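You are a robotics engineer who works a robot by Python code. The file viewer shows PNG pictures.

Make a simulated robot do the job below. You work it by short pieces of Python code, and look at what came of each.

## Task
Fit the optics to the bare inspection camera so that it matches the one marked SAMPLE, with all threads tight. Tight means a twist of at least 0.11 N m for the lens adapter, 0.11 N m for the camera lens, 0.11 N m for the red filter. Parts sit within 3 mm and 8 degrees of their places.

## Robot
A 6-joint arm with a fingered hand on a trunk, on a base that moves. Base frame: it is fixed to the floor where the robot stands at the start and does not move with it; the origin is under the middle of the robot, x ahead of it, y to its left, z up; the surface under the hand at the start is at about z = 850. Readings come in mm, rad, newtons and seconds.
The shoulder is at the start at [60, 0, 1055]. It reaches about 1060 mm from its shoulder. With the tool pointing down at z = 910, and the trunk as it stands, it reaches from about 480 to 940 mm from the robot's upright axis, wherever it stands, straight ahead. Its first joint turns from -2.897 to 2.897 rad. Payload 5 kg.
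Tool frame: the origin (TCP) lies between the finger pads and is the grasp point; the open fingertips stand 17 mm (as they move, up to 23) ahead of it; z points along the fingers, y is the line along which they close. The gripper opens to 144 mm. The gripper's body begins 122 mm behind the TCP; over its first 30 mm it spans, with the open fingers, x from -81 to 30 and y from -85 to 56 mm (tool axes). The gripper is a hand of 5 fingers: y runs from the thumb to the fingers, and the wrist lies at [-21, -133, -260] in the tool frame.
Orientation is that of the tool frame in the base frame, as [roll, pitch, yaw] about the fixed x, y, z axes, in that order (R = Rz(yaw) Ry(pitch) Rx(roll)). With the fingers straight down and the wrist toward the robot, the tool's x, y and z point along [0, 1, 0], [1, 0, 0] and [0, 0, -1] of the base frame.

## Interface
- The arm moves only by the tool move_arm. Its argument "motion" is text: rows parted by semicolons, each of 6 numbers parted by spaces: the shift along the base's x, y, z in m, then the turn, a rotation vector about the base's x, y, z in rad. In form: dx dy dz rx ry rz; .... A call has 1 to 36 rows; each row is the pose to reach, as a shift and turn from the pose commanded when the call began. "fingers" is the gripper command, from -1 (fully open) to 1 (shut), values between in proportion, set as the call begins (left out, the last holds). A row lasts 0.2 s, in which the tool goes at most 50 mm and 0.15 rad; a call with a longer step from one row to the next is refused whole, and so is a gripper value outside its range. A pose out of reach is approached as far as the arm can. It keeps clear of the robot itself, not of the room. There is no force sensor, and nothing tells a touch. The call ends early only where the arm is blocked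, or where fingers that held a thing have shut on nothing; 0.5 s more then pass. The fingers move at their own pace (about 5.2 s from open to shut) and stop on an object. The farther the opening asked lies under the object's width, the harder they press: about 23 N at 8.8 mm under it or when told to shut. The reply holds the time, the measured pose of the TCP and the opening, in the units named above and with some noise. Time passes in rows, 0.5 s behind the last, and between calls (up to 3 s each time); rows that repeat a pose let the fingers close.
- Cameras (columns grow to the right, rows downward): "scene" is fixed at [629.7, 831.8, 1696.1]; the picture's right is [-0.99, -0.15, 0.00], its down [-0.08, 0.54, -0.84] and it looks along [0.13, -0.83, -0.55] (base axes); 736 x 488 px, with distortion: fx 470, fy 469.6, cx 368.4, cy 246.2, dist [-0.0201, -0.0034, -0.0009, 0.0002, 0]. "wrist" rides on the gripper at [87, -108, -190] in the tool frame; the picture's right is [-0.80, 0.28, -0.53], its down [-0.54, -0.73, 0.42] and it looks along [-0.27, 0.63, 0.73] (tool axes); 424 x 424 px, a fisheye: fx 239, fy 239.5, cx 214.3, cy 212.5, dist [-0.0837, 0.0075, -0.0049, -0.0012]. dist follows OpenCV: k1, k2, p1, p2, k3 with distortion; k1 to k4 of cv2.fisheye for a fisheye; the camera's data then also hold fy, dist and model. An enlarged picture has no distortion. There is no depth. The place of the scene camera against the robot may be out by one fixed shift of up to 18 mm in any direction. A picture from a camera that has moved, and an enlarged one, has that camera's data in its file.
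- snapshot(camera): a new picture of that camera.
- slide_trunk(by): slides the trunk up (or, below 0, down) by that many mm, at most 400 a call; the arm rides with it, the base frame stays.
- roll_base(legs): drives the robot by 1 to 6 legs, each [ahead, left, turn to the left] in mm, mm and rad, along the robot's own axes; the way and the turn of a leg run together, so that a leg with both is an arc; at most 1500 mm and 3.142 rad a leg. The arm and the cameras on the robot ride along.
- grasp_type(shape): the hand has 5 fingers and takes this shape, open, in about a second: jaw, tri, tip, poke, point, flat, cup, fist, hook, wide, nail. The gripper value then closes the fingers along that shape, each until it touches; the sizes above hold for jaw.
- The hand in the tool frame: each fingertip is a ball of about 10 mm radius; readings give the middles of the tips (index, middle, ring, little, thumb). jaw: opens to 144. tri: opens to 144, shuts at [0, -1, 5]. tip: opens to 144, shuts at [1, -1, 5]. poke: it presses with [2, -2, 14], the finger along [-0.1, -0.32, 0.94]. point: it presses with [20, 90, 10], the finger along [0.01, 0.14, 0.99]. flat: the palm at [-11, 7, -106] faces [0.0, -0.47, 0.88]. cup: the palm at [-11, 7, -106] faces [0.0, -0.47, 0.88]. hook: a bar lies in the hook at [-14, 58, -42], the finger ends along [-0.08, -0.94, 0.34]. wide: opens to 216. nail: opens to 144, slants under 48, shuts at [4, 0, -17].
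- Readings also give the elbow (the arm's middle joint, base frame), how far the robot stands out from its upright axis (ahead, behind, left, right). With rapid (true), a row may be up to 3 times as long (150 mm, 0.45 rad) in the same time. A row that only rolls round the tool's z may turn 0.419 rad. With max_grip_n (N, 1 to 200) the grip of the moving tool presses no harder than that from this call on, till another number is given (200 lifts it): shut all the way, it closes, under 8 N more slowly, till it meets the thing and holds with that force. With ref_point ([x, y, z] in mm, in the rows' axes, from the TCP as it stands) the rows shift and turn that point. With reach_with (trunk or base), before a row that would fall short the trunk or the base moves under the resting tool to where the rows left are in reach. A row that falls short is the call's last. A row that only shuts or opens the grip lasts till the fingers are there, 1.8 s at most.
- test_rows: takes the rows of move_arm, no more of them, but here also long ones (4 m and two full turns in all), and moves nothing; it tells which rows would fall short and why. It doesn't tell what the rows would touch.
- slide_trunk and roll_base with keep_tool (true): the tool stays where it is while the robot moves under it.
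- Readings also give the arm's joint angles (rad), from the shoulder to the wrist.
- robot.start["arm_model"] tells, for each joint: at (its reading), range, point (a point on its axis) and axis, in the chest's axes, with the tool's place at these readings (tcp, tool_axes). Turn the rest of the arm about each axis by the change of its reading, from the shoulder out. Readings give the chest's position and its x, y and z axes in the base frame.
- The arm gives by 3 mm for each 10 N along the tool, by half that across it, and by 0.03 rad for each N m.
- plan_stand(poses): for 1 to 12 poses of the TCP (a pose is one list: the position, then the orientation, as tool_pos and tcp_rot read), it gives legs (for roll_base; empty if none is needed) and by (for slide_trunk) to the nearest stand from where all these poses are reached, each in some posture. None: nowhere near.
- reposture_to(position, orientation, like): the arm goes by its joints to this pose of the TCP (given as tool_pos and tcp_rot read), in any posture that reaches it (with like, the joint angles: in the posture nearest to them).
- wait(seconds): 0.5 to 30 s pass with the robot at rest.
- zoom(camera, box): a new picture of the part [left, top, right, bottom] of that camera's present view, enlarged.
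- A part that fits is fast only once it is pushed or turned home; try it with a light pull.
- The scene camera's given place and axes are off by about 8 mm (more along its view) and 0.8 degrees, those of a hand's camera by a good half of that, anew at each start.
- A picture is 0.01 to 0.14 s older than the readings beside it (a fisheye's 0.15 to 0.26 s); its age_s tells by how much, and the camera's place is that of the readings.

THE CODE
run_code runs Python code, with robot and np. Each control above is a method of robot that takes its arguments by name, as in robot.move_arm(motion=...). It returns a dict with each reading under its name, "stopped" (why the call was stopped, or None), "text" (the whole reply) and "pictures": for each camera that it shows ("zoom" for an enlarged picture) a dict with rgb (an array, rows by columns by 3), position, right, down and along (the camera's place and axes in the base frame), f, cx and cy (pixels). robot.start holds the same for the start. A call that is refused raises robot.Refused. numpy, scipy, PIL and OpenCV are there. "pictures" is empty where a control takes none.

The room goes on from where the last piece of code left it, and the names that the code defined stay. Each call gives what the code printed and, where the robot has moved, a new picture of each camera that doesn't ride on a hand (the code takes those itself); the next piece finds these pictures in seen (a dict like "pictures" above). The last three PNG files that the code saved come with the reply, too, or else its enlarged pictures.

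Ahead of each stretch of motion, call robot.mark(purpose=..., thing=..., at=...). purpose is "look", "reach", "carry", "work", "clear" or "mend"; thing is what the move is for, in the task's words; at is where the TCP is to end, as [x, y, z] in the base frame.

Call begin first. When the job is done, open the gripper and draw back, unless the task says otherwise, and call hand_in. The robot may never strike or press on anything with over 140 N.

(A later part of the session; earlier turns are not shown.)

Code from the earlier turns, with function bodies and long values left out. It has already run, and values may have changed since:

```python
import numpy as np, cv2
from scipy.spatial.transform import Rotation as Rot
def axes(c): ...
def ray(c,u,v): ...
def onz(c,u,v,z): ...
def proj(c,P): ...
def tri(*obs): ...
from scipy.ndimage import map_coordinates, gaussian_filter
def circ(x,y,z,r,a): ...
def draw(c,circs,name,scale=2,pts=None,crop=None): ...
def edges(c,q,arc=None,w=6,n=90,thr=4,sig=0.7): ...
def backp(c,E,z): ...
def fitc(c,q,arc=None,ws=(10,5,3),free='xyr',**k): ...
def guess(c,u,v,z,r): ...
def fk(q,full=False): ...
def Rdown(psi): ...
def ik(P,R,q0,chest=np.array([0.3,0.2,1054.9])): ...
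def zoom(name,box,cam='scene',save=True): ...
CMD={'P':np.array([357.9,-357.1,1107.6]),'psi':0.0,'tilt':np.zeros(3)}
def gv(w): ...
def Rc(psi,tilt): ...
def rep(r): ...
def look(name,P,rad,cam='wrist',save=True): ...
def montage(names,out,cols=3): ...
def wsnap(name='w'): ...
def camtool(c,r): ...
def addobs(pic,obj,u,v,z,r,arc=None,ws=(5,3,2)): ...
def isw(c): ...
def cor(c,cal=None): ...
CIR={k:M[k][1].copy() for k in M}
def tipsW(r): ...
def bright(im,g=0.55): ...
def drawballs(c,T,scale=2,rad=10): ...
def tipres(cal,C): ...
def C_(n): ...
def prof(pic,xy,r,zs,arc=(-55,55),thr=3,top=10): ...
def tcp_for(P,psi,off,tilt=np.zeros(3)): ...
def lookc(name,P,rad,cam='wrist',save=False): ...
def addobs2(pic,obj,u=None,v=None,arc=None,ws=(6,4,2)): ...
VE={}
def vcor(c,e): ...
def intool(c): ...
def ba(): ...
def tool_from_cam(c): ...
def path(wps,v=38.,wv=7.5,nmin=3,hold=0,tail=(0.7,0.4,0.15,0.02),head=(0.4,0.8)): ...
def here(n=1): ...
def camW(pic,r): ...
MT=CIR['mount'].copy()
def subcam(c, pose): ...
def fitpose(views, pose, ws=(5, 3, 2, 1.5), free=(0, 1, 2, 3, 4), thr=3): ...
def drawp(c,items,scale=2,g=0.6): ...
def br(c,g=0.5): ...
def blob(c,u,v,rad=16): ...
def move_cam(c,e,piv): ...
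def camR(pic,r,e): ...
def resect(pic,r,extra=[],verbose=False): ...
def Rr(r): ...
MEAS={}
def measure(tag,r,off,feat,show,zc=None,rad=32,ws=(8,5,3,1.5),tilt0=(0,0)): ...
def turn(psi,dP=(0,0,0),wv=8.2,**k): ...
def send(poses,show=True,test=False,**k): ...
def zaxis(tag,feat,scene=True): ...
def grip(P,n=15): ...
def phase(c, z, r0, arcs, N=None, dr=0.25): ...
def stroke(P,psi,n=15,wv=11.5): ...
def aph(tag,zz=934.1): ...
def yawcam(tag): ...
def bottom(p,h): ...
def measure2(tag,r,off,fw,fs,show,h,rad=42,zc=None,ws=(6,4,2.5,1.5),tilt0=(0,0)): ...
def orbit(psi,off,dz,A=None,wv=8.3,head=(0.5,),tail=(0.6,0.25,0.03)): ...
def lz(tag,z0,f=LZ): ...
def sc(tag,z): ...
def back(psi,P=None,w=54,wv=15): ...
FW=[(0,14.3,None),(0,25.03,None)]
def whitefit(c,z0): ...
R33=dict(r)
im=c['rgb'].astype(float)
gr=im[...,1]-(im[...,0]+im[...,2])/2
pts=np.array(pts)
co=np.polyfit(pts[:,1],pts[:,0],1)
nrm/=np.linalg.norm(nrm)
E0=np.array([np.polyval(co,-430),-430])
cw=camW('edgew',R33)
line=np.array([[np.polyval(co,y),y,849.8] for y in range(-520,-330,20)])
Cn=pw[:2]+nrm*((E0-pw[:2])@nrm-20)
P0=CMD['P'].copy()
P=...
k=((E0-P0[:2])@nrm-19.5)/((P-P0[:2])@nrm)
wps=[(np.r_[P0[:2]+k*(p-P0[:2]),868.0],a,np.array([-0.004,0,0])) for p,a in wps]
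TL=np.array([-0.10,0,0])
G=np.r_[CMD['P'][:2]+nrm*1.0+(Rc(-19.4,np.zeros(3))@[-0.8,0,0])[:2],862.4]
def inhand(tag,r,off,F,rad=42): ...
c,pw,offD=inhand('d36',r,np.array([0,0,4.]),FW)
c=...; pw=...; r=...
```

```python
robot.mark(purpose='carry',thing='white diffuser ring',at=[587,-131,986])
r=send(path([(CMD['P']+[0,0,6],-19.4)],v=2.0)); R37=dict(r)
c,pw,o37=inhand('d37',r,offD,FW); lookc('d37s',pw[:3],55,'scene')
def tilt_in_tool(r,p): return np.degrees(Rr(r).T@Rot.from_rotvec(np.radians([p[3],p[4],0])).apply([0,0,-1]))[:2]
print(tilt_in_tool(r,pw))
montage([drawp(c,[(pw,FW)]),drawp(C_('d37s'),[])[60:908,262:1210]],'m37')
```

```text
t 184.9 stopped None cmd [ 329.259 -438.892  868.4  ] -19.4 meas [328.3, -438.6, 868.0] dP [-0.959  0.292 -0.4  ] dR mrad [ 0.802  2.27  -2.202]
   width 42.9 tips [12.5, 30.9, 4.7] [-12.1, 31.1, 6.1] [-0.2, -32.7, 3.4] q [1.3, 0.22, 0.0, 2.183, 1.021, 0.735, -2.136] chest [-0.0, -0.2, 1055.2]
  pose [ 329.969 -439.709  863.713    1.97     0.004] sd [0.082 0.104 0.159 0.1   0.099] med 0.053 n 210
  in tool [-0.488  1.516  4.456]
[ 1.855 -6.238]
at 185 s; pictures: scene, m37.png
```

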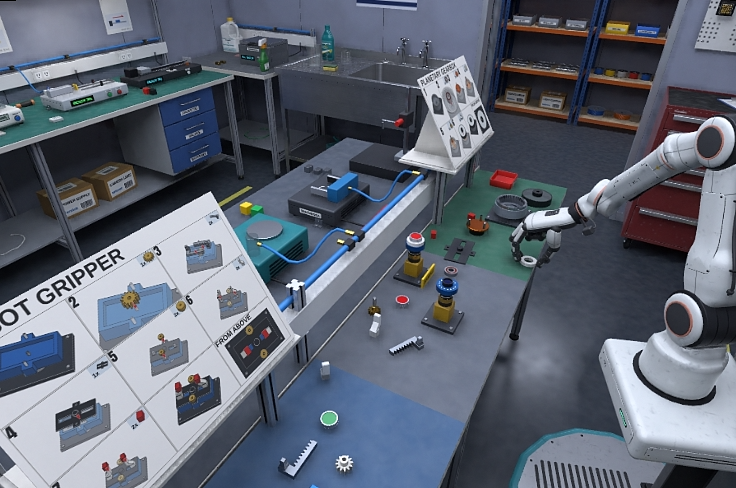

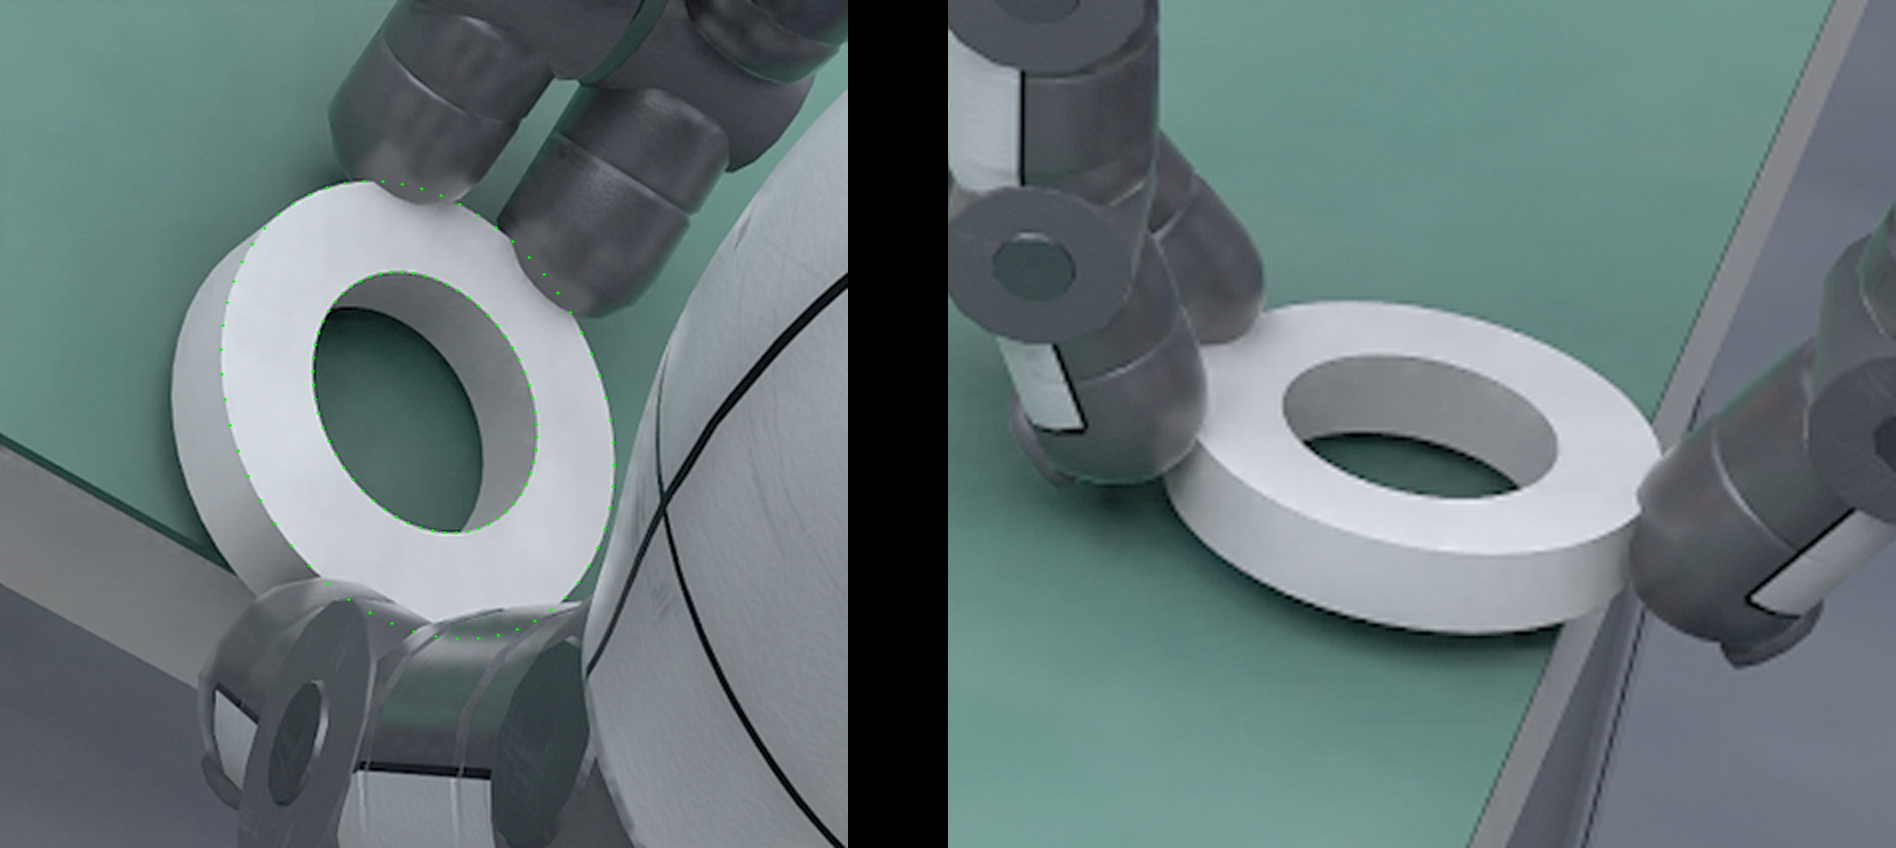

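```python
r=send(path([(CMD['P']+[3,0,9],-19.4),([395,-372,882],-10)],v=16)); R38=dict(r)
c,pw,o38=inhand('d38',r,o37,FW); t38=tilt_in_tool(r,pw); print(t38)
montage([drawp(c,[(pw,FW)])],'m38')
if abs(o38[2]-o37[2])<0.35 and np.abs(t38-[1.855,-6.238]).max()<0.8:
    n_t=np.r_[np.radians(t38),0]; n_t[2]=np.sqrt(1-n_t@n_t); ax=np.cross(n_t,[0,0,1]); TL=ax/np.linalg.norm(ax)*np.arcsin(np.linalg.norm(ax)); print('tilt',TL,Rc(15,TL)@n_t)
    offD=o38; H=tcp_for([*MT[:2],980.7+10+5],15,offD,TL)+[0.3,0.1,-0.5]
    r=send(path([([470,-280,985],2,TL),([570,-152,1025],14,TL),(H+[0,0,10],15,TL),(H,15,TL)],v=28,tail=(0.7,0.45,0.25,0.1,0.03,0.005)))
    SW=[(0,14.3),(0,25.03),(-10,25.03),(-10,14.3)]
    pw,offD=measure2('d39',r,offD,FW,FW,SW,10,rad=42)
```

```text
t 187.1 stopped None cmd [ 395. -372.  882.] -10.0 meas [393.1, -372.4, 882.3] dP [-1.9 -0.4  0.3] dR mrad [0.244 1.386 0.737]
   width 42.9 tips [12.5, 30.9, 4.7] [-12.1, 31.1, 6.1] [-0.2, -32.7, 3.4] q [1.124, 0.155, 0.0, 2.225, 0.998, 0.738, -2.098] chest [0.2, 0.0, 1055.2]
  pose [ 394.844 -373.153  878.127    1.964    0.283] sd [0.106 0.098 0.175 0.109 0.099] med 0.052 n 210
  in tool [-0.441  1.428  4.334]
[ 1.885 -6.251]
tilt [-0.109 -0.033  0.   ] [ 0.  0. -1.]
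t 191.6 stopped None cmd [ 584.973 -131.48   999.336] 15.0 meas [584.1, -132.1, 999.8] dP [-0.873 -0.62   0.464] dR mrad [-2.23   0.227 -3.821]
   width 43.8 tips [13.2, 30.8, 4.6] [-12.5, 30.9, 5.5] [-0.2, -32.7, 3.4] q [0.461, -0.003, 0.0, 2.082, 0.672, 0.709, -1.522] chest [0.0, -0.5, 1056.5]
  resect 3 bolts [ 1.301  0.847  0.58   0.399 -0.344  0.922] sd [0.224 0.255 0.322] cost 1.6
  pose [ 587.488 -131.139  996.049   -2.858   -1.517] sd [0.123 0.043 0.15  0.117 0.095] med 0.054 n 205
  pose [ 587.558 -131.156  995.951   -2.926   -1.553] sd [0.021 0.017 0.023 0.061 0.058] med 0.055 n 291
  top-axis [0.908 0.495] z 995.95 bottom-axis [  1.179  -0.015 985.968] in tool [-0.267  1.565  4.539]
at 192 s; pictures: scene, m38.png, m.png
```

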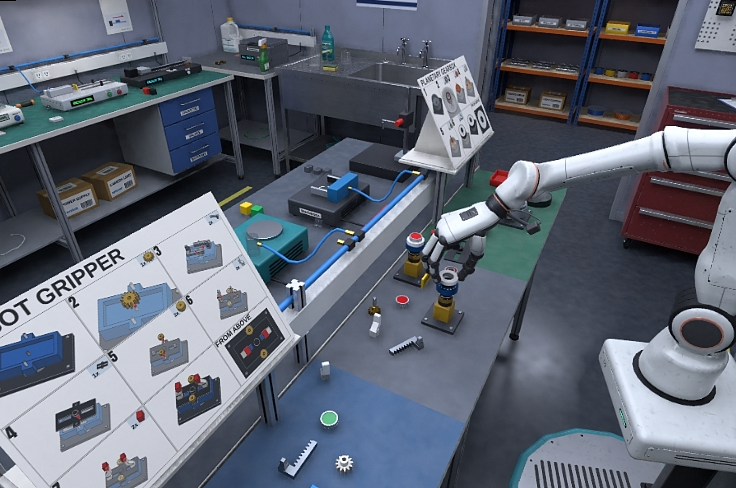

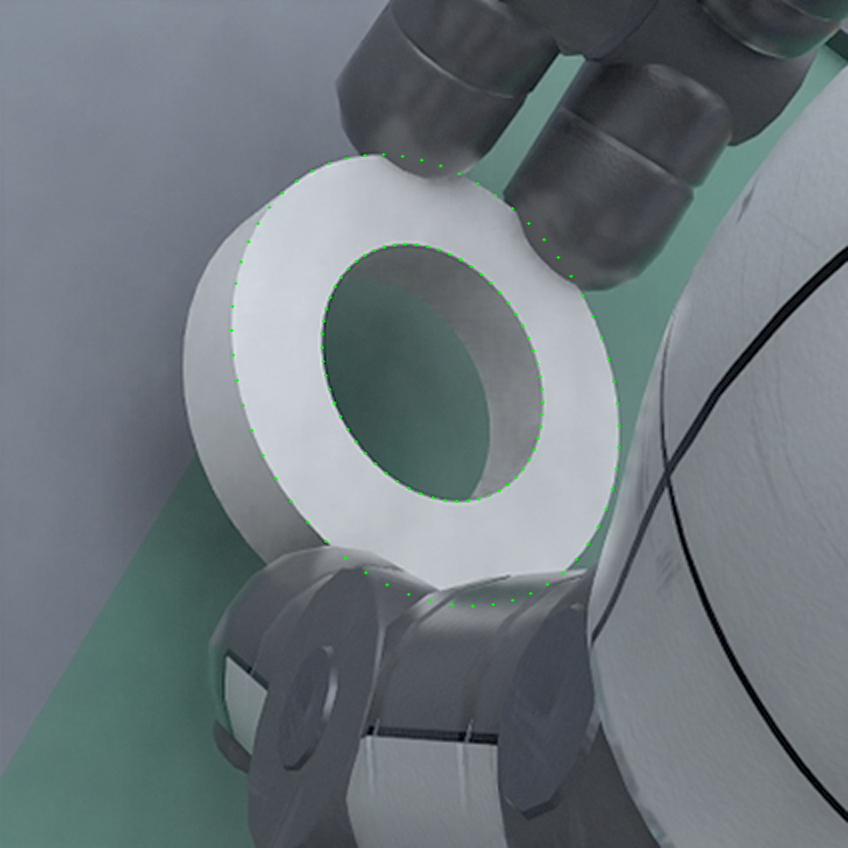

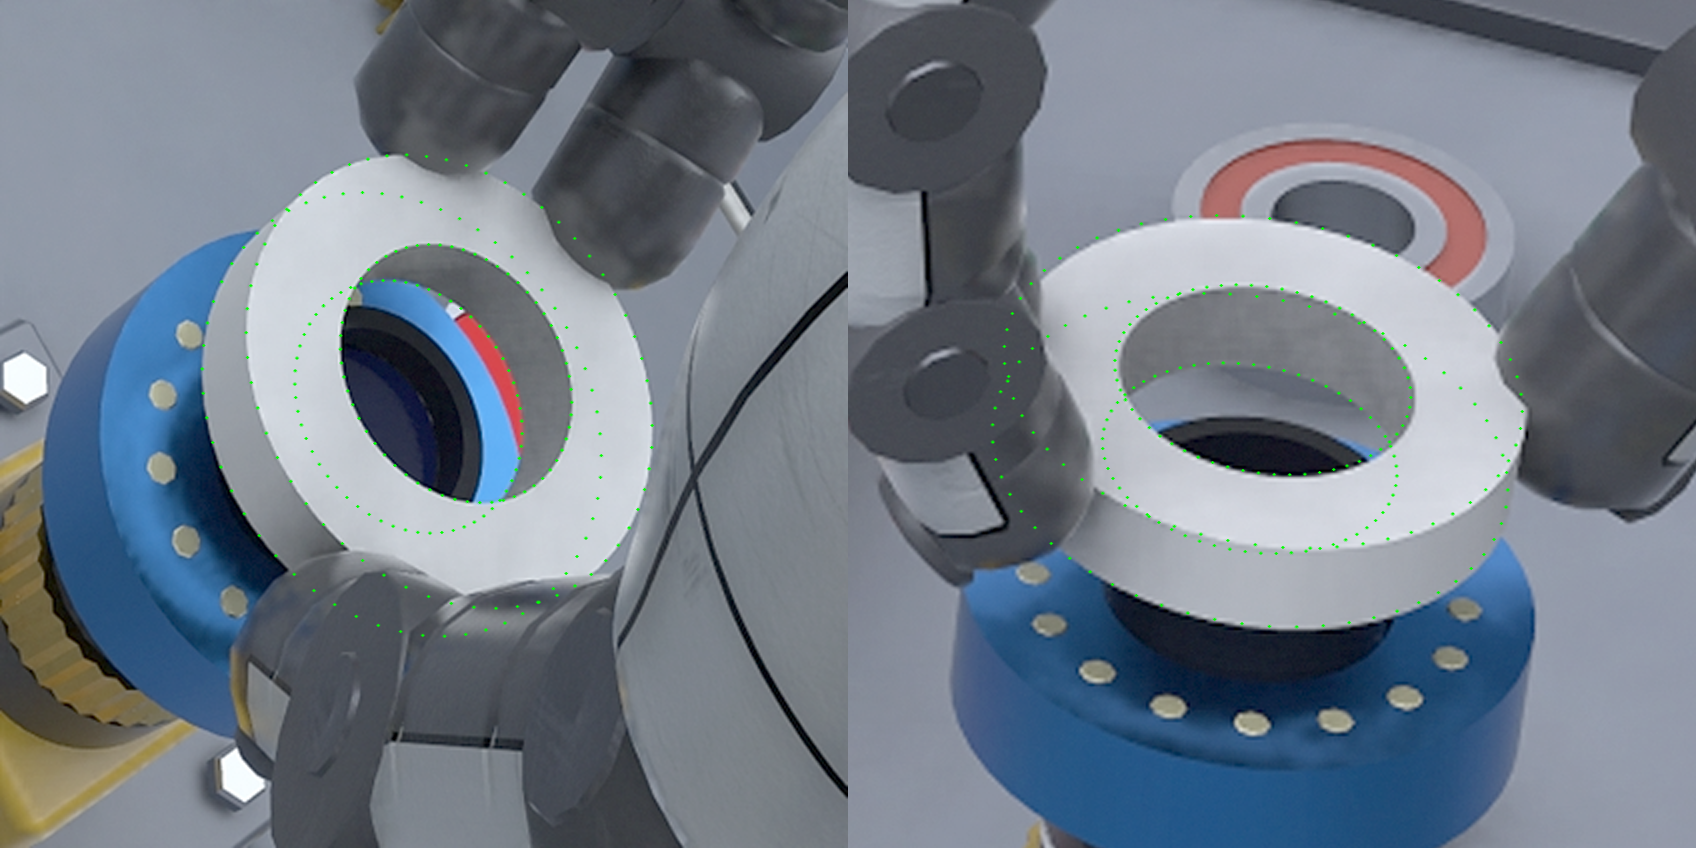

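```python
def corrected(p,h,zb,r,gain=1.0):
    # command that levels the held part and puts its underside centre on the axis at height zb
    dR=Rot.from_rotvec(-gain*np.radians([p[3],p[4],0])); R0=Rc(CMD['psi'],CMD['tilt']); Rn=dR.as_matrix()@R0
    tl=Rot.from_matrix(Rdown(np.radians(CMD['psi'])).T@Rn).as_rotvec()
    e=[m for m in MEAS.values()][-1][1]; b=bottom(p,h); arm=b-(np.array(r['tool_pos'])+e[:3])
    return CMD['P']+np.r_[MT[:2],zb]-b-(dR.apply(arm)-arm),CMD['psi'],tl
wp=corrected(pw,10,982.2,r); print(wp)
r=send(path([wp],v=2.5,wv=2.5,tail=(0.7,0.3,0.05)))
pw,offD=measure2('d40',r,offD,FW,FW,SW,10,rad=42)
```

```text
(array([ 584.185, -132.203,  995.631]), 15.0, array([-0.096,  0.023,  0.003]))
t 193.0 stopped None cmd [ 584.185 -132.203  995.631] 15.0 meas [584.6, -132.0, 995.3] dP [ 0.415  0.203 -0.331] dR mrad [ 0.577  4.009 -2.766]
   width 43.6 tips [13.2, 30.8, 4.6] [-12.5, 30.9, 5.5] [-0.2, -32.7, 3.4] q [0.483, 0.031, 0.0, 2.049, 0.651, 0.778, -1.517] chest [0.0, -0.6, 1056.5]
  resect 2 bolts [-0.395 -0.432  0.803 -0.267  0.332  0.361] sd [0.283 0.25  0.433] cost 0.64
  pose [ 585.997 -132.144  991.984    0.087    0.224] sd [0.121 0.036 0.159 0.113 0.1  ] med 0.053 n 201
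  pose [ 586.07  -132.143  991.797    0.176    0.153] sd [0.015 0.017 0.017 0.041 0.058] med 0.069 n 410
  top-axis [-0.58  -0.492] z 991.8 bottom-axis [ -0.606  -0.461 981.797] in tool [-0.28   1.418  4.263]
at 193 s; pictures: scene, m.png
```

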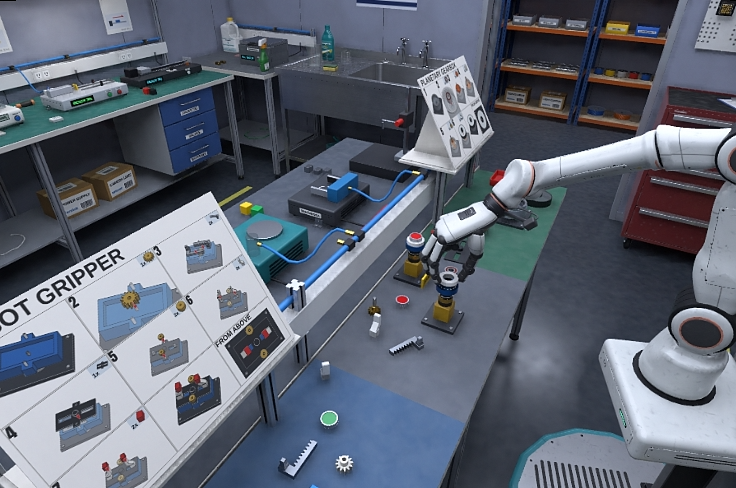

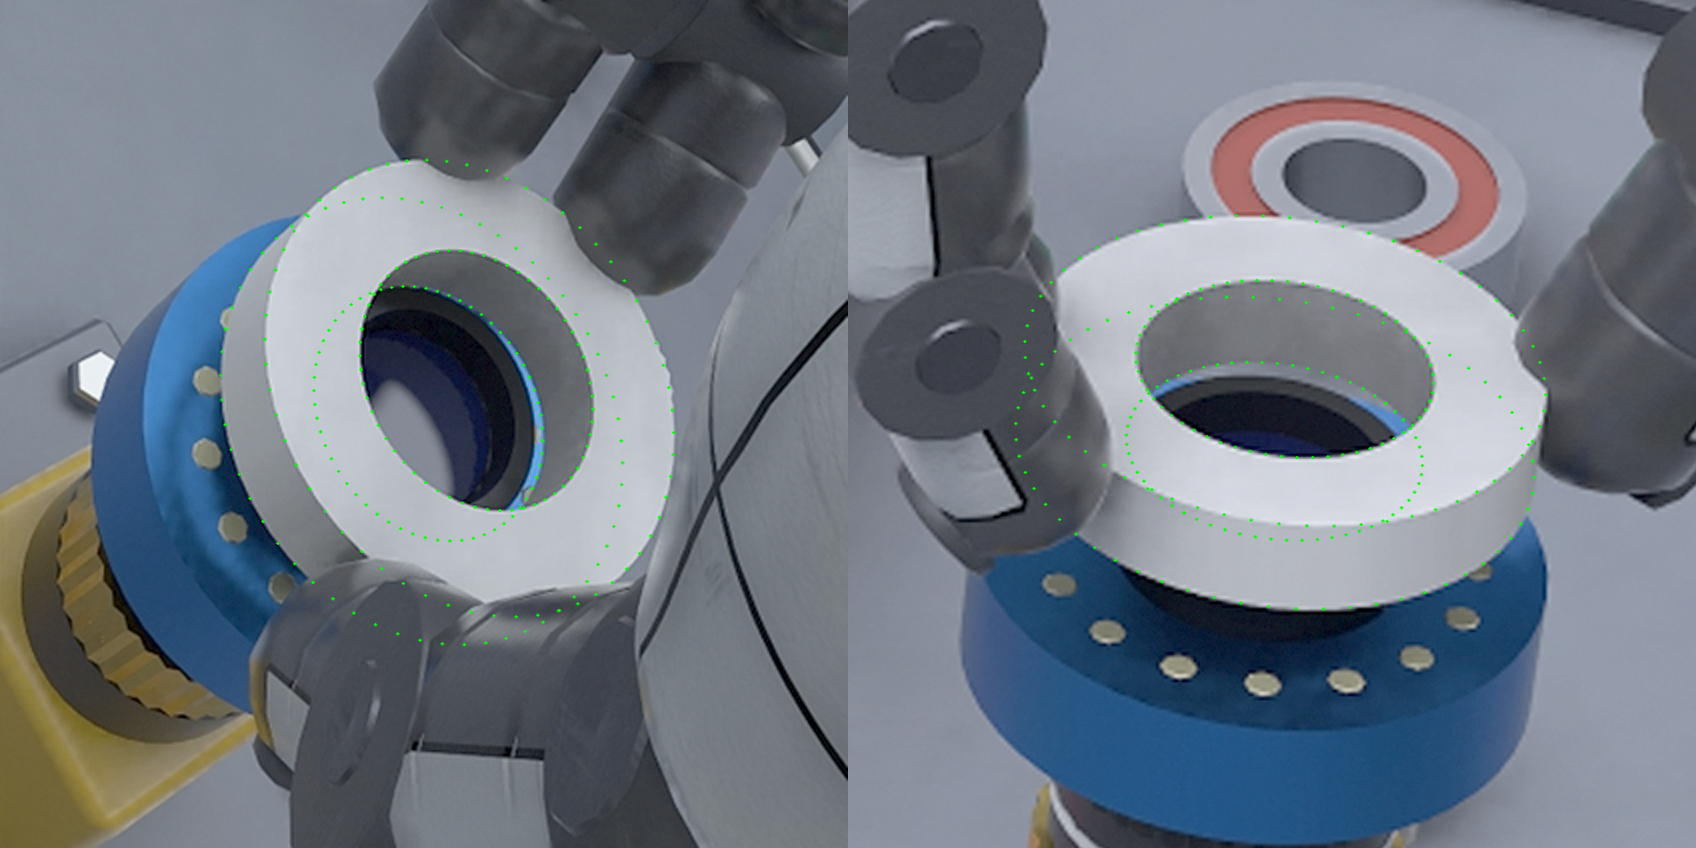

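```python
P0=CMD['P'].copy(); tl=CMD['tilt'].copy()
r=send([(P0+d,15,tl) for d in np.array([[0.6,0.4,-0.3],[0.6,0.4,-1.2],[0.6,0.4,-2.6],[0.6,0.4,-3.4],[0.6,0.4,-3.5]])])
pw,offD=measure2('d41',r,offD,FW,FW,SW,10,rad=42)
if pw[2]-10<979.4 and np.hypot(pw[3],pw[4])<1.5:
    r=send(path([(CMD['P']+[*(0.6*(MT[:2]-pw[:2])),981.6-pw[2]],15)],v=4,tail=(0.6,0.25,0.03)))
    pw,offD=measure2('d42',r,offD,FW,FW,SW,10,rad=42)
```

```text
t 194.4 stopped None cmd [ 584.785 -131.803  992.131] 15.0 meas [584.7, -131.6, 991.6] dP [-0.085  0.203 -0.531] dR mrad [ 0.577  4.009 -2.766]
   width 43.3 tips [13.2, 30.8, 4.6] [-12.5, 30.9, 5.5] [-0.2, -32.7, 3.4] q [0.483, 0.035, 0.0, 2.054, 0.661, 0.771, -1.525] chest [0.0, -0.5, 1056.5]
  resect 2 bolts [ 0.063 -0.694  1.128 -0.269  0.099  0.049] sd [0.278 0.244 0.427] cost 1.01
  pose [ 586.963 -132.114  988.228    1.472    0.887] sd [0.125 0.039 0.165 0.103 0.1  ] med 0.052 n 200
  pose [ 587.258 -132.188  987.844    1.241    0.795] sd [0.023 0.018 0.029 0.066 0.062] med 0.053 n 256
  top-axis [ 0.608 -0.536] z 987.84 bottom-axis [  0.469  -0.32  977.847] in tool [-0.498  1.75   4.671]
t 195.5 stopped None cmd [ 584.421 -131.481  985.887] 15.0 meas [583.8, -131.5, 985.9] dP [-0.621 -0.019  0.013] dR mrad [ 0.122  1.82  -2.815]
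   width 43.3 tips [13.2, 30.8, 4.6] [-12.5, 30.9, 5.5] [-0.2, -32.7, 3.4] q [0.483, 0.042, 0.0, 2.063, 0.681, 0.759, -1.541] chest [0.1, -0.6, 1056.5]
  resect 2 bolts [ 0.053 -0.501  0.934 -0.162  0.075 -0.   ] sd [0.27  0.234 0.418] cost 0.65
  pose [ 585.974 -131.395  982.424    0.427    0.37 ] sd [0.119 0.038 0.157 0.106 0.098] med 0.052 n 209
  pose [ 586.194 -131.434  982.077    0.134    0.149] sd [0.017 0.017 0.018 0.044 0.061] med 0.066 n 356
  top-axis [-0.456  0.217] z 982.08 bottom-axis [ -0.482   0.24  972.077] in tool [-0.059  1.779  4.598]
at 196 s; pictures: scene, m.png
```

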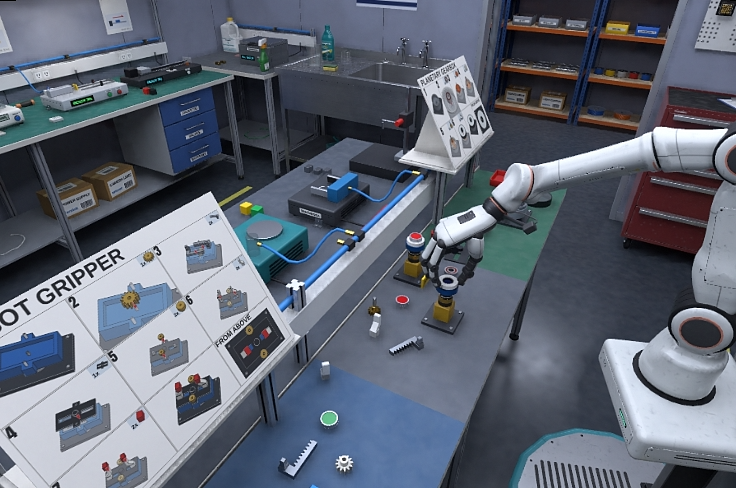

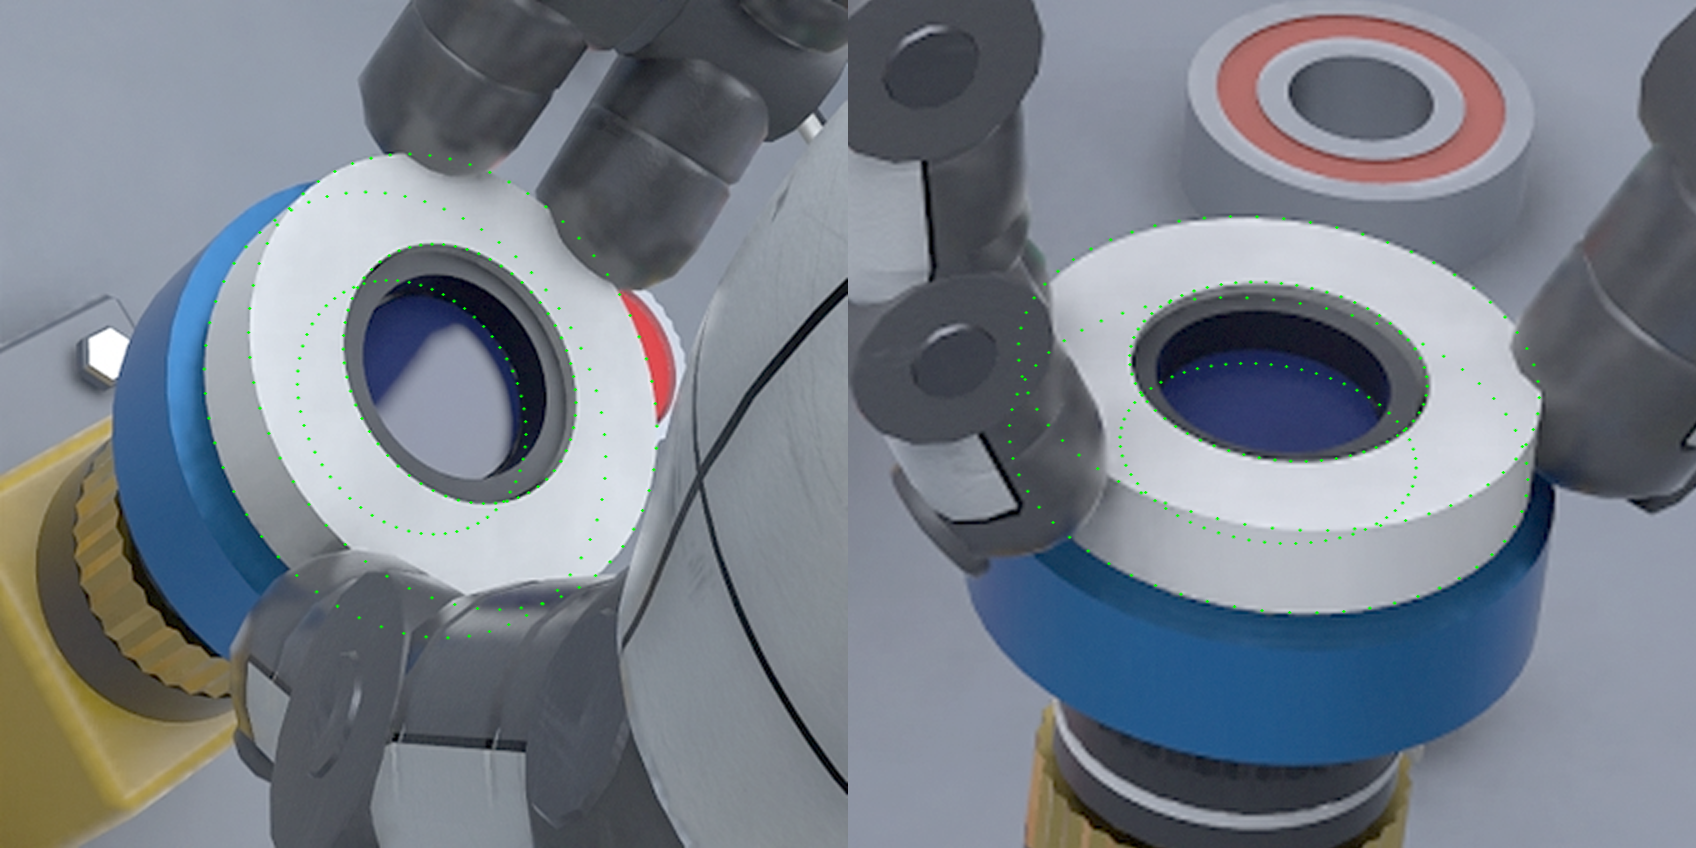

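```python
dirv=np.array([0.332,0.943,0]); inw=np.array([0.943,-0.332,0]); RF=CIR['red'].copy()
def linetri(*obs):
    A=[];b=[]
    for c,u,v in obs:
        o,d=ray(c,u,v); n=np.cross(d,dirv); A.append([n@inw,n[2]]); b.append(n@o)
    s_,z_=np.linalg.lstsq(np.array(A),np.array(b),rcond=None)[0]; return round(s_-RF[:3]@inw,1),round(z_,1)
cw1=vcor(C_('w1'),VE['w1'])
print('lower',linetri((C_('z1'),200,197),(cw1,445/2,248/2)),'upper',linetri((C_('z1'),180,140),(cw1,482/2,228/2)),'pipe',linetri((C_('z1'),100,155),(cw1,540/2,250/2)))
c=cor(wsnap('w42'))
def linepts(s_,z_): return np.array([np.r_[RF[:2],0]+inw*s_+dirv*t+[0,0,z_] for t in range(-150,301,30)])
lo=linetri((C_('z1'),200,197),(cw1,445/2,248/2)); up=linetri((C_('z1'),180,140),(cw1,482/2,228/2))
pts=np.r_[linepts(*lo),linepts(*up)]
montage([draw(c,[],None,2,pts=pts),draw(C_('z1'),[],None,1,pts=pts)],'m43')
G=tcp_for([*RF[:2],867.6],-19.4,[0,0.8,0])
print(send([(G,-19.4,np.zeros(3))],test=True)['text']); print(ik(G,Rc(-19.4,np.zeros(3)),r['joint angles']))
```

```text
lower (np.float64(70.2), np.float64(981.5)) upper (np.float64(104.8), np.float64(1011.9)) pipe (np.float64(122.4), np.float64(1049.6))
every row is in reach
fingertips at the last pose, as now bent (base frame): [[733.0, -177.0, 862.0], [725.0, -201.0, 862.0], [682.0, -211.0, 960.0], [675.0, -225.0, 967.0], [668.0, -168.0, 863.0]]
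(array([ 0.297,  0.446,  0.   ,  1.811, -0.174,  0.278,  0.065]), np.float64(2.0062078355065975e-13))
at 196 s; pictures: scene, w.png, m43.png
```

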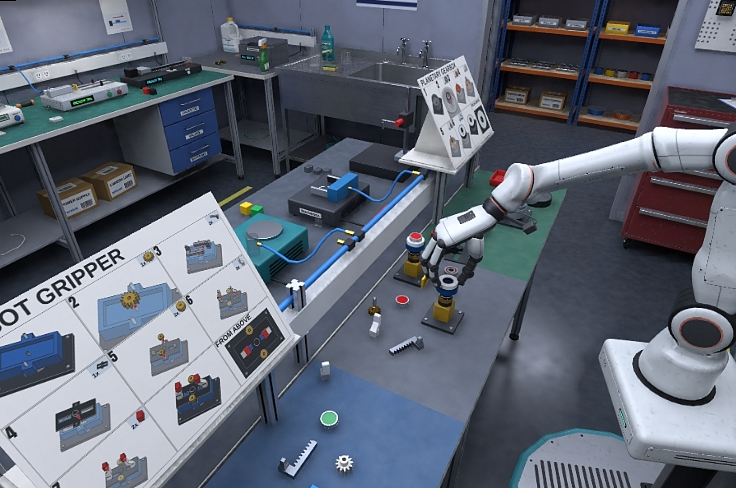

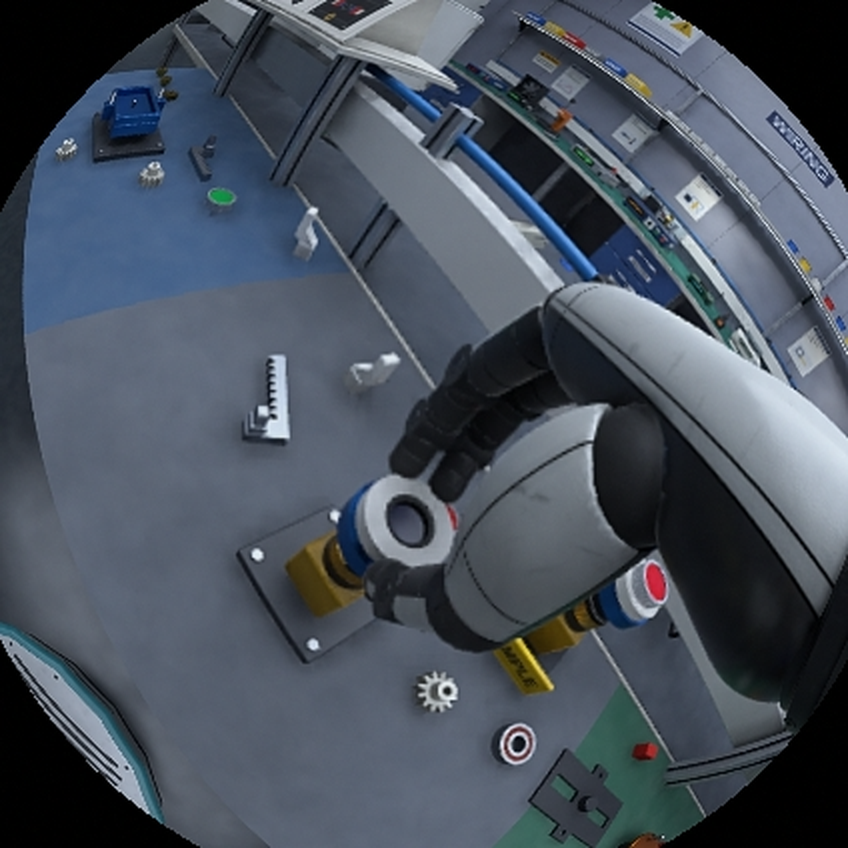

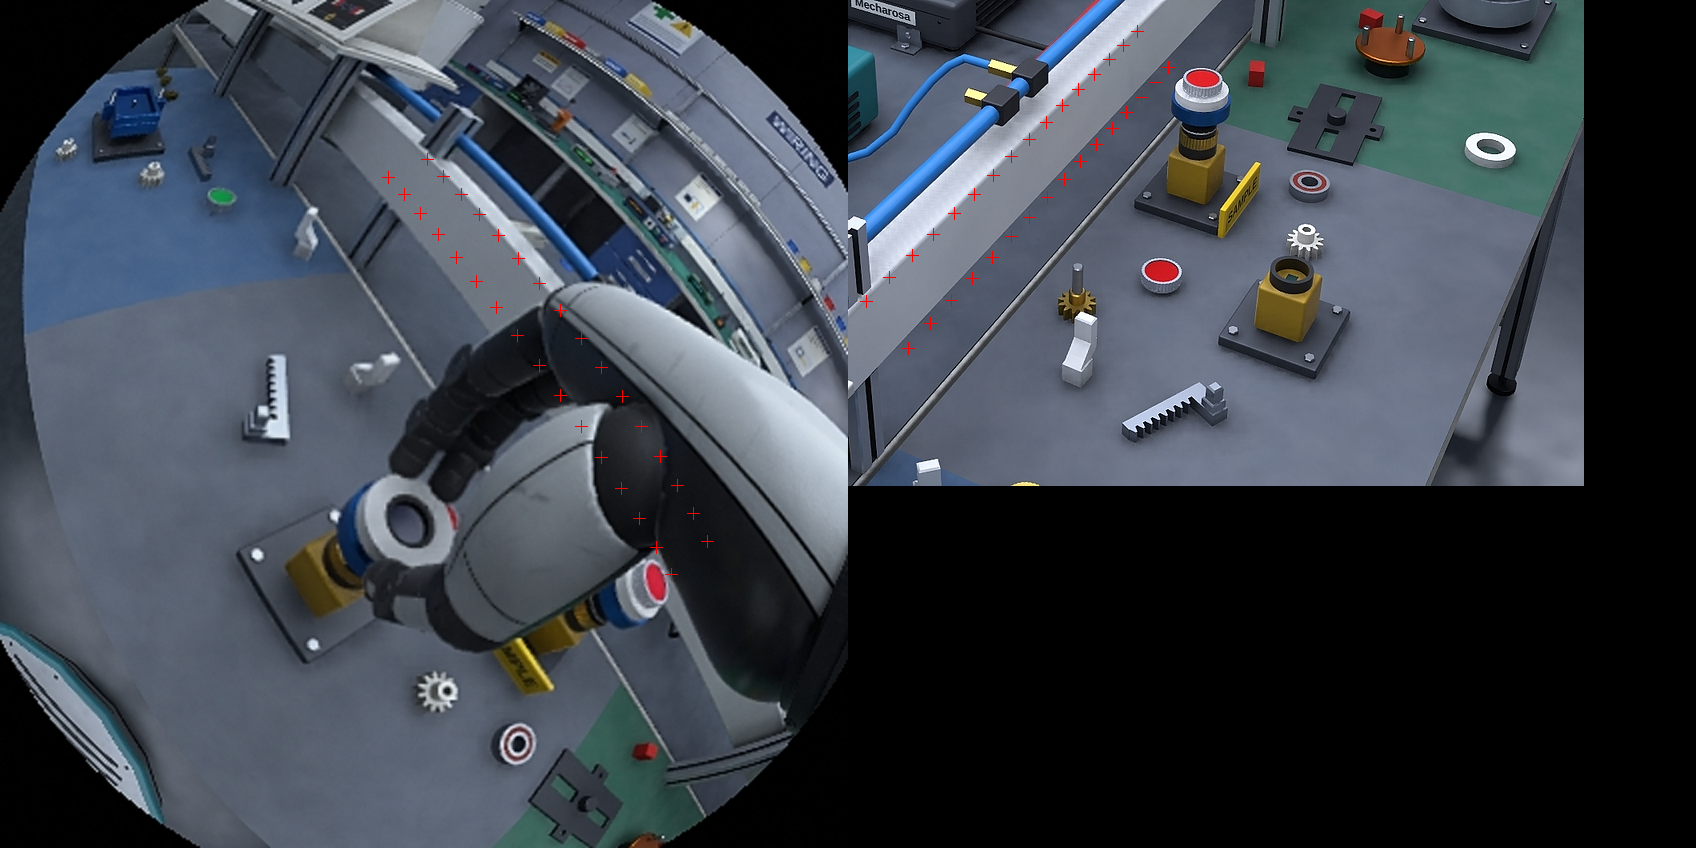

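```python
lo=linetri((C_('z1'),200,197),(cw1,445/2,248/2),(c,432/2,283/2)); print(lo); assert lo[0]>90
robot.mark(purpose='clear',thing='white diffuser ring',at=[585,-131.5,1012])
r=send([(CMD['P']+[0.3,0,-1.2],15,CMD['tilt'])]*3,fingers=gv(58))
robot.mark(purpose='reach',thing='red filter',at=G.tolist()); z3=np.zeros(3)
r=send(path([(CMD['P']+[0,0,27],13,CMD['tilt']*0.6),([650,-158,1018],-4,z3),([G[0]-4,G[1]+1.5,980],-17,z3),([G[0],G[1],930],-19.4,z3),([G[0],G[1],888],-19.4,z3)],v=28,wv=6,tail=(0.7,0.45,0.25,0.1,0.02)),fingers=gv(56)); R44=dict(r)
FR=[(0,15.71,None)]
lookc('r44',RF[:3],36); sc('d44',965)
c=camW('r44',r); pr=fitpose([(c,FR)],[*RF[:3],0,0],free=(0,1,2),ws=(8,5,3,1.5)); print(Rr(r).T@(pr[:3]-r['tool_pos']))
print('white',fitpose([(C_('d44s'),FW[1:])],[*MT[:2],980,0,0],free=(0,2,3,4)))
montage([drawp(c,[(pr,FR)]),drawp(C_('d44s'),[])[60:908,312:1160]],'m44')
```

```text
(np.float64(108.4), np.float64(931.2))
t 196.6 stopped None cmd [ 584.721 -131.481  984.687] 15.0 meas [583.9, -130.9, 984.3] dP [-0.821  0.581 -0.387] dR mrad [-1.355  3.498 -3.77 ]
   width 55.1 tips [13.9, 38.1, 6.4] [-12.2, 37.9, 5.9] [0.2, -39.8, 4.1] q [0.482, 0.044, 0.0, 2.063, 0.684, 0.756, -1.543] chest [0.0, -0.5, 1056.5]
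t 199.5 stopped None cmd [ 699.766 -178.608  888.   ] -19.4 meas [699.7, -179.0, 888.0] dP [-0.066 -0.392  0.   ] dR mrad [ 2.083 -0.107 -1.202]
   width 55.7 tips [13.9, 38.1, 6.4] [-12.2, 37.9, 5.9] [-0.3, -39.4, 4.5] q [0.297, 0.412, 0.0, 1.805, -0.173, 0.325, 0.042] chest [1.5, 0.5, 1054.9]
  pose [ 699.847 -180.211  863.233    0.       0.   ] sd [0.057 0.084 0.156] med 0.044 n 120
[-1.143  0.557 24.765]
  pose [ 586.266 -131.652  979.361    0.148   -0.009] sd [0.019 0.016 0.046 0.065] med 0.052 n 120
white [ 586.266 -131.652  979.361    0.148   -0.009]
at 200 s; pictures: scene, m44.png
```

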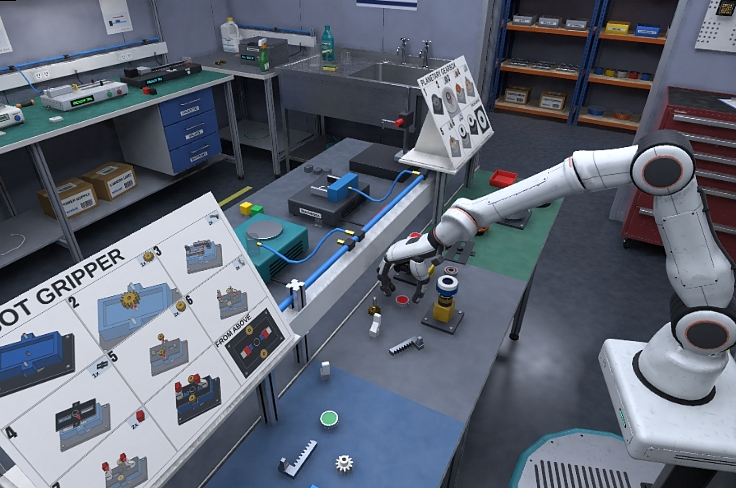

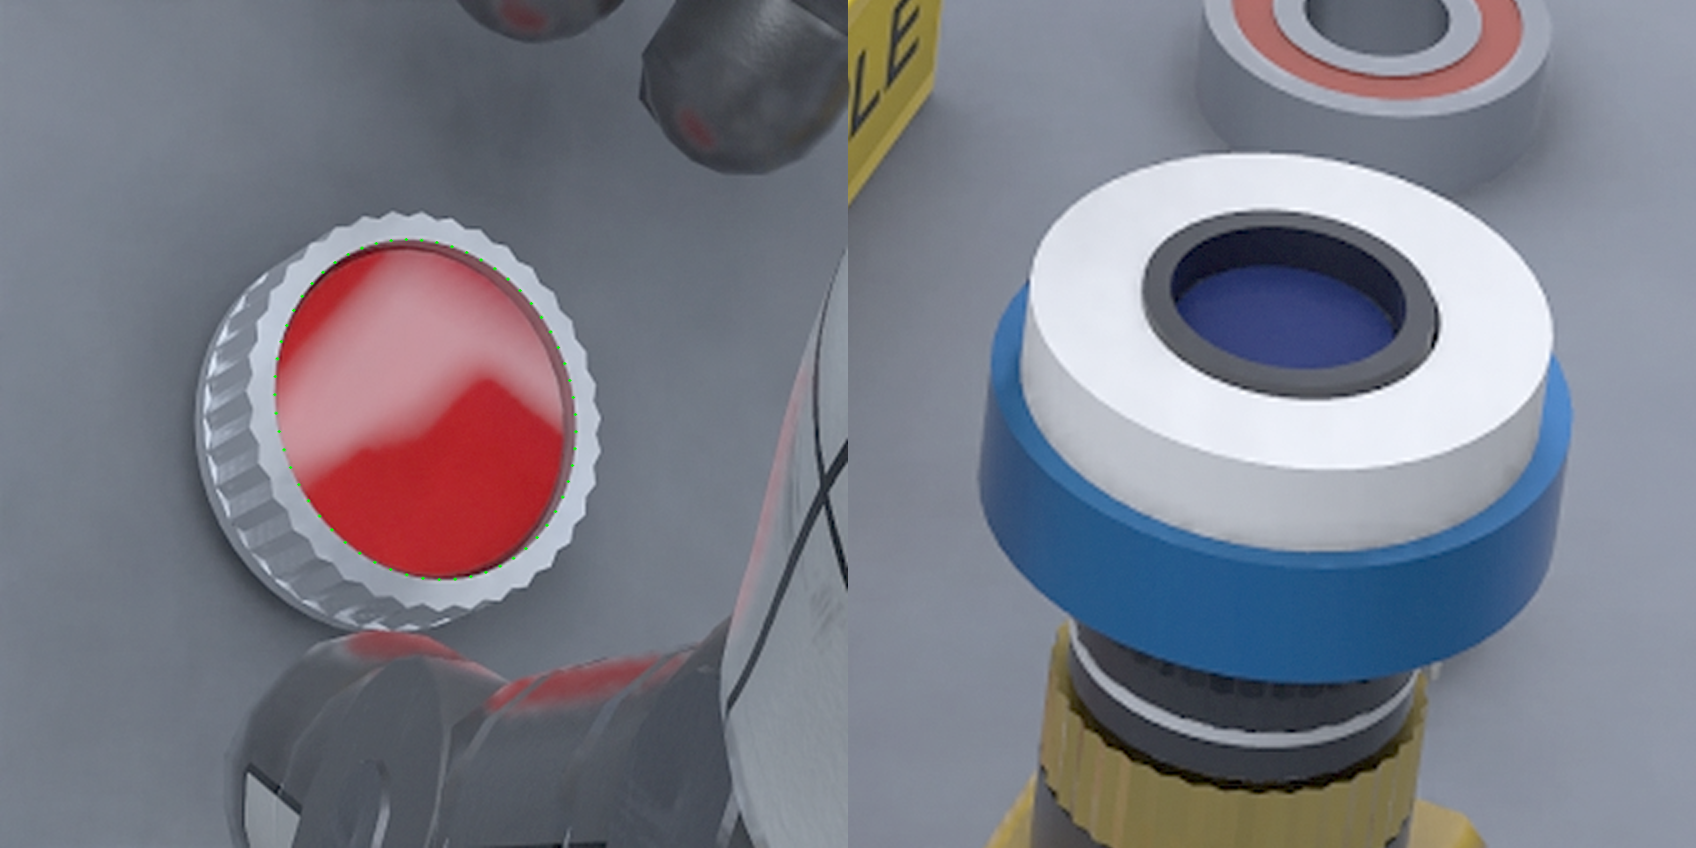

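```python
G=CMD['P']+Rc(-19.4,z3)@[-0.9,-0.2,0]; G[2]=866.5
r=send(path([(G,-19.4)],v=10,tail=(0.6,0.25)),fingers=gv(47))
r=send(here(1),fingers=1,max_grip_n=12); R45=dict(r)
c,pr,offR=inhand('r45',r,np.array([0,0.3,2.8]),FR,36)
montage([drawp(c,[(pr,FR)])],'m45')
SR=[(0,15.71),(0,18.2),(-11.3,18.2)]
FRW=[(0,15.71,None)]
if 24<r['width']<36 and offR[2]<4.2:
    H=tcp_for([*MT[:2],980.7+15.1+4],15,offR)+[0.2,0,-0.6]
    robot.mark(purpose='carry',thing='red filter',at=(H-[0,0,6]).tolist())
    r=send(path([(G+[0,0,60],-19.4),(G+[-4,1.5,115],-16),([650,-158,1024],-2),(H+[3,-1,15],14),(H,15)],v=28,wv=6,tail=(0.7,0.45,0.25,0.1,0.03,0.005)))
    pr,offR=measure2('r46',r,offR,FRW,FRW,SR,15.1,rad=38)
```

```text
t 200.6 stopped None cmd [ 699.279 -179.391  866.5  ] -19.4 meas [698.2, -181.0, 867.3] dP [-1.079 -1.609  0.8  ] dR mrad [ 1.634 -4.386 -1.208]
   width 47.0 tips [11.8, 33.2, 6.4] [-12.2, 34.5, 5.8] [0.0, -35.4, 3.8] q [0.298, 0.442, 0.0, 1.817, -0.171, 0.274, 0.065] chest [1.4, 0.5, 1055.0]
t 202.3 stopped None cmd [ 699.279 -179.391  866.5  ] -19.4 meas [698.2, -180.9, 867.5] dP [-1.079 -1.509  1.   ] dR mrad [ 1.749 -1.051 -3.203]
   width 25.4 tips [13.1, 20.8, 6.5] [-13.3, 21.3, 4.3] [-0.5, -28.9, 4.5] q [0.298, 0.442, 0.0, 1.817, -0.169, 0.276, 0.061] chest [1.1, 0.6, 1054.9]
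  pose [ 697.239 -180.925  864.846   -1.276    0.648] sd [0.1   0.144 0.253 0.201 0.198] med 0.043 n 112
  in tool [-0.351 -0.898  2.653]
t 205.7 stopped None cmd [ 587.627 -131.08  1001.853] 15.0 meas [588.0, -130.4, 1002.1] dP [0.373 0.68  0.247] dR mrad [-2.652  6.118 -6.599]
   width 25.4 tips [13.1, 20.8, 6.5] [-12.7, 21.7, 4.3] [-0.5, -28.9, 4.5] q [0.429, 0.056, 0.0, 1.965, 0.417, 0.813, -1.302] chest [1.0, 0.6, 1054.9]
  resect 2 bolts [-0.065 -0.832  0.482 -0.729  0.206  1.097] sd [0.284 0.264 0.445] cost 0.78
  pose [ 587.671 -131.835  999.024   -2.336   -0.08 ] sd [0.168 0.072 0.265 0.22  0.187] med 0.047 n 109
  pose [ 587.551 -131.784  999.173   -2.262   -0.132] sd [0.023 0.022 0.029 0.103 0.113] med 0.048 n 173
  top-axis [ 0.901 -0.132] z 999.17 bottom-axis [  0.936  -0.728 984.085] in tool [-0.513 -0.384  3.56 ]
at 206 s; pictures: scene, m45.png, m.png
```

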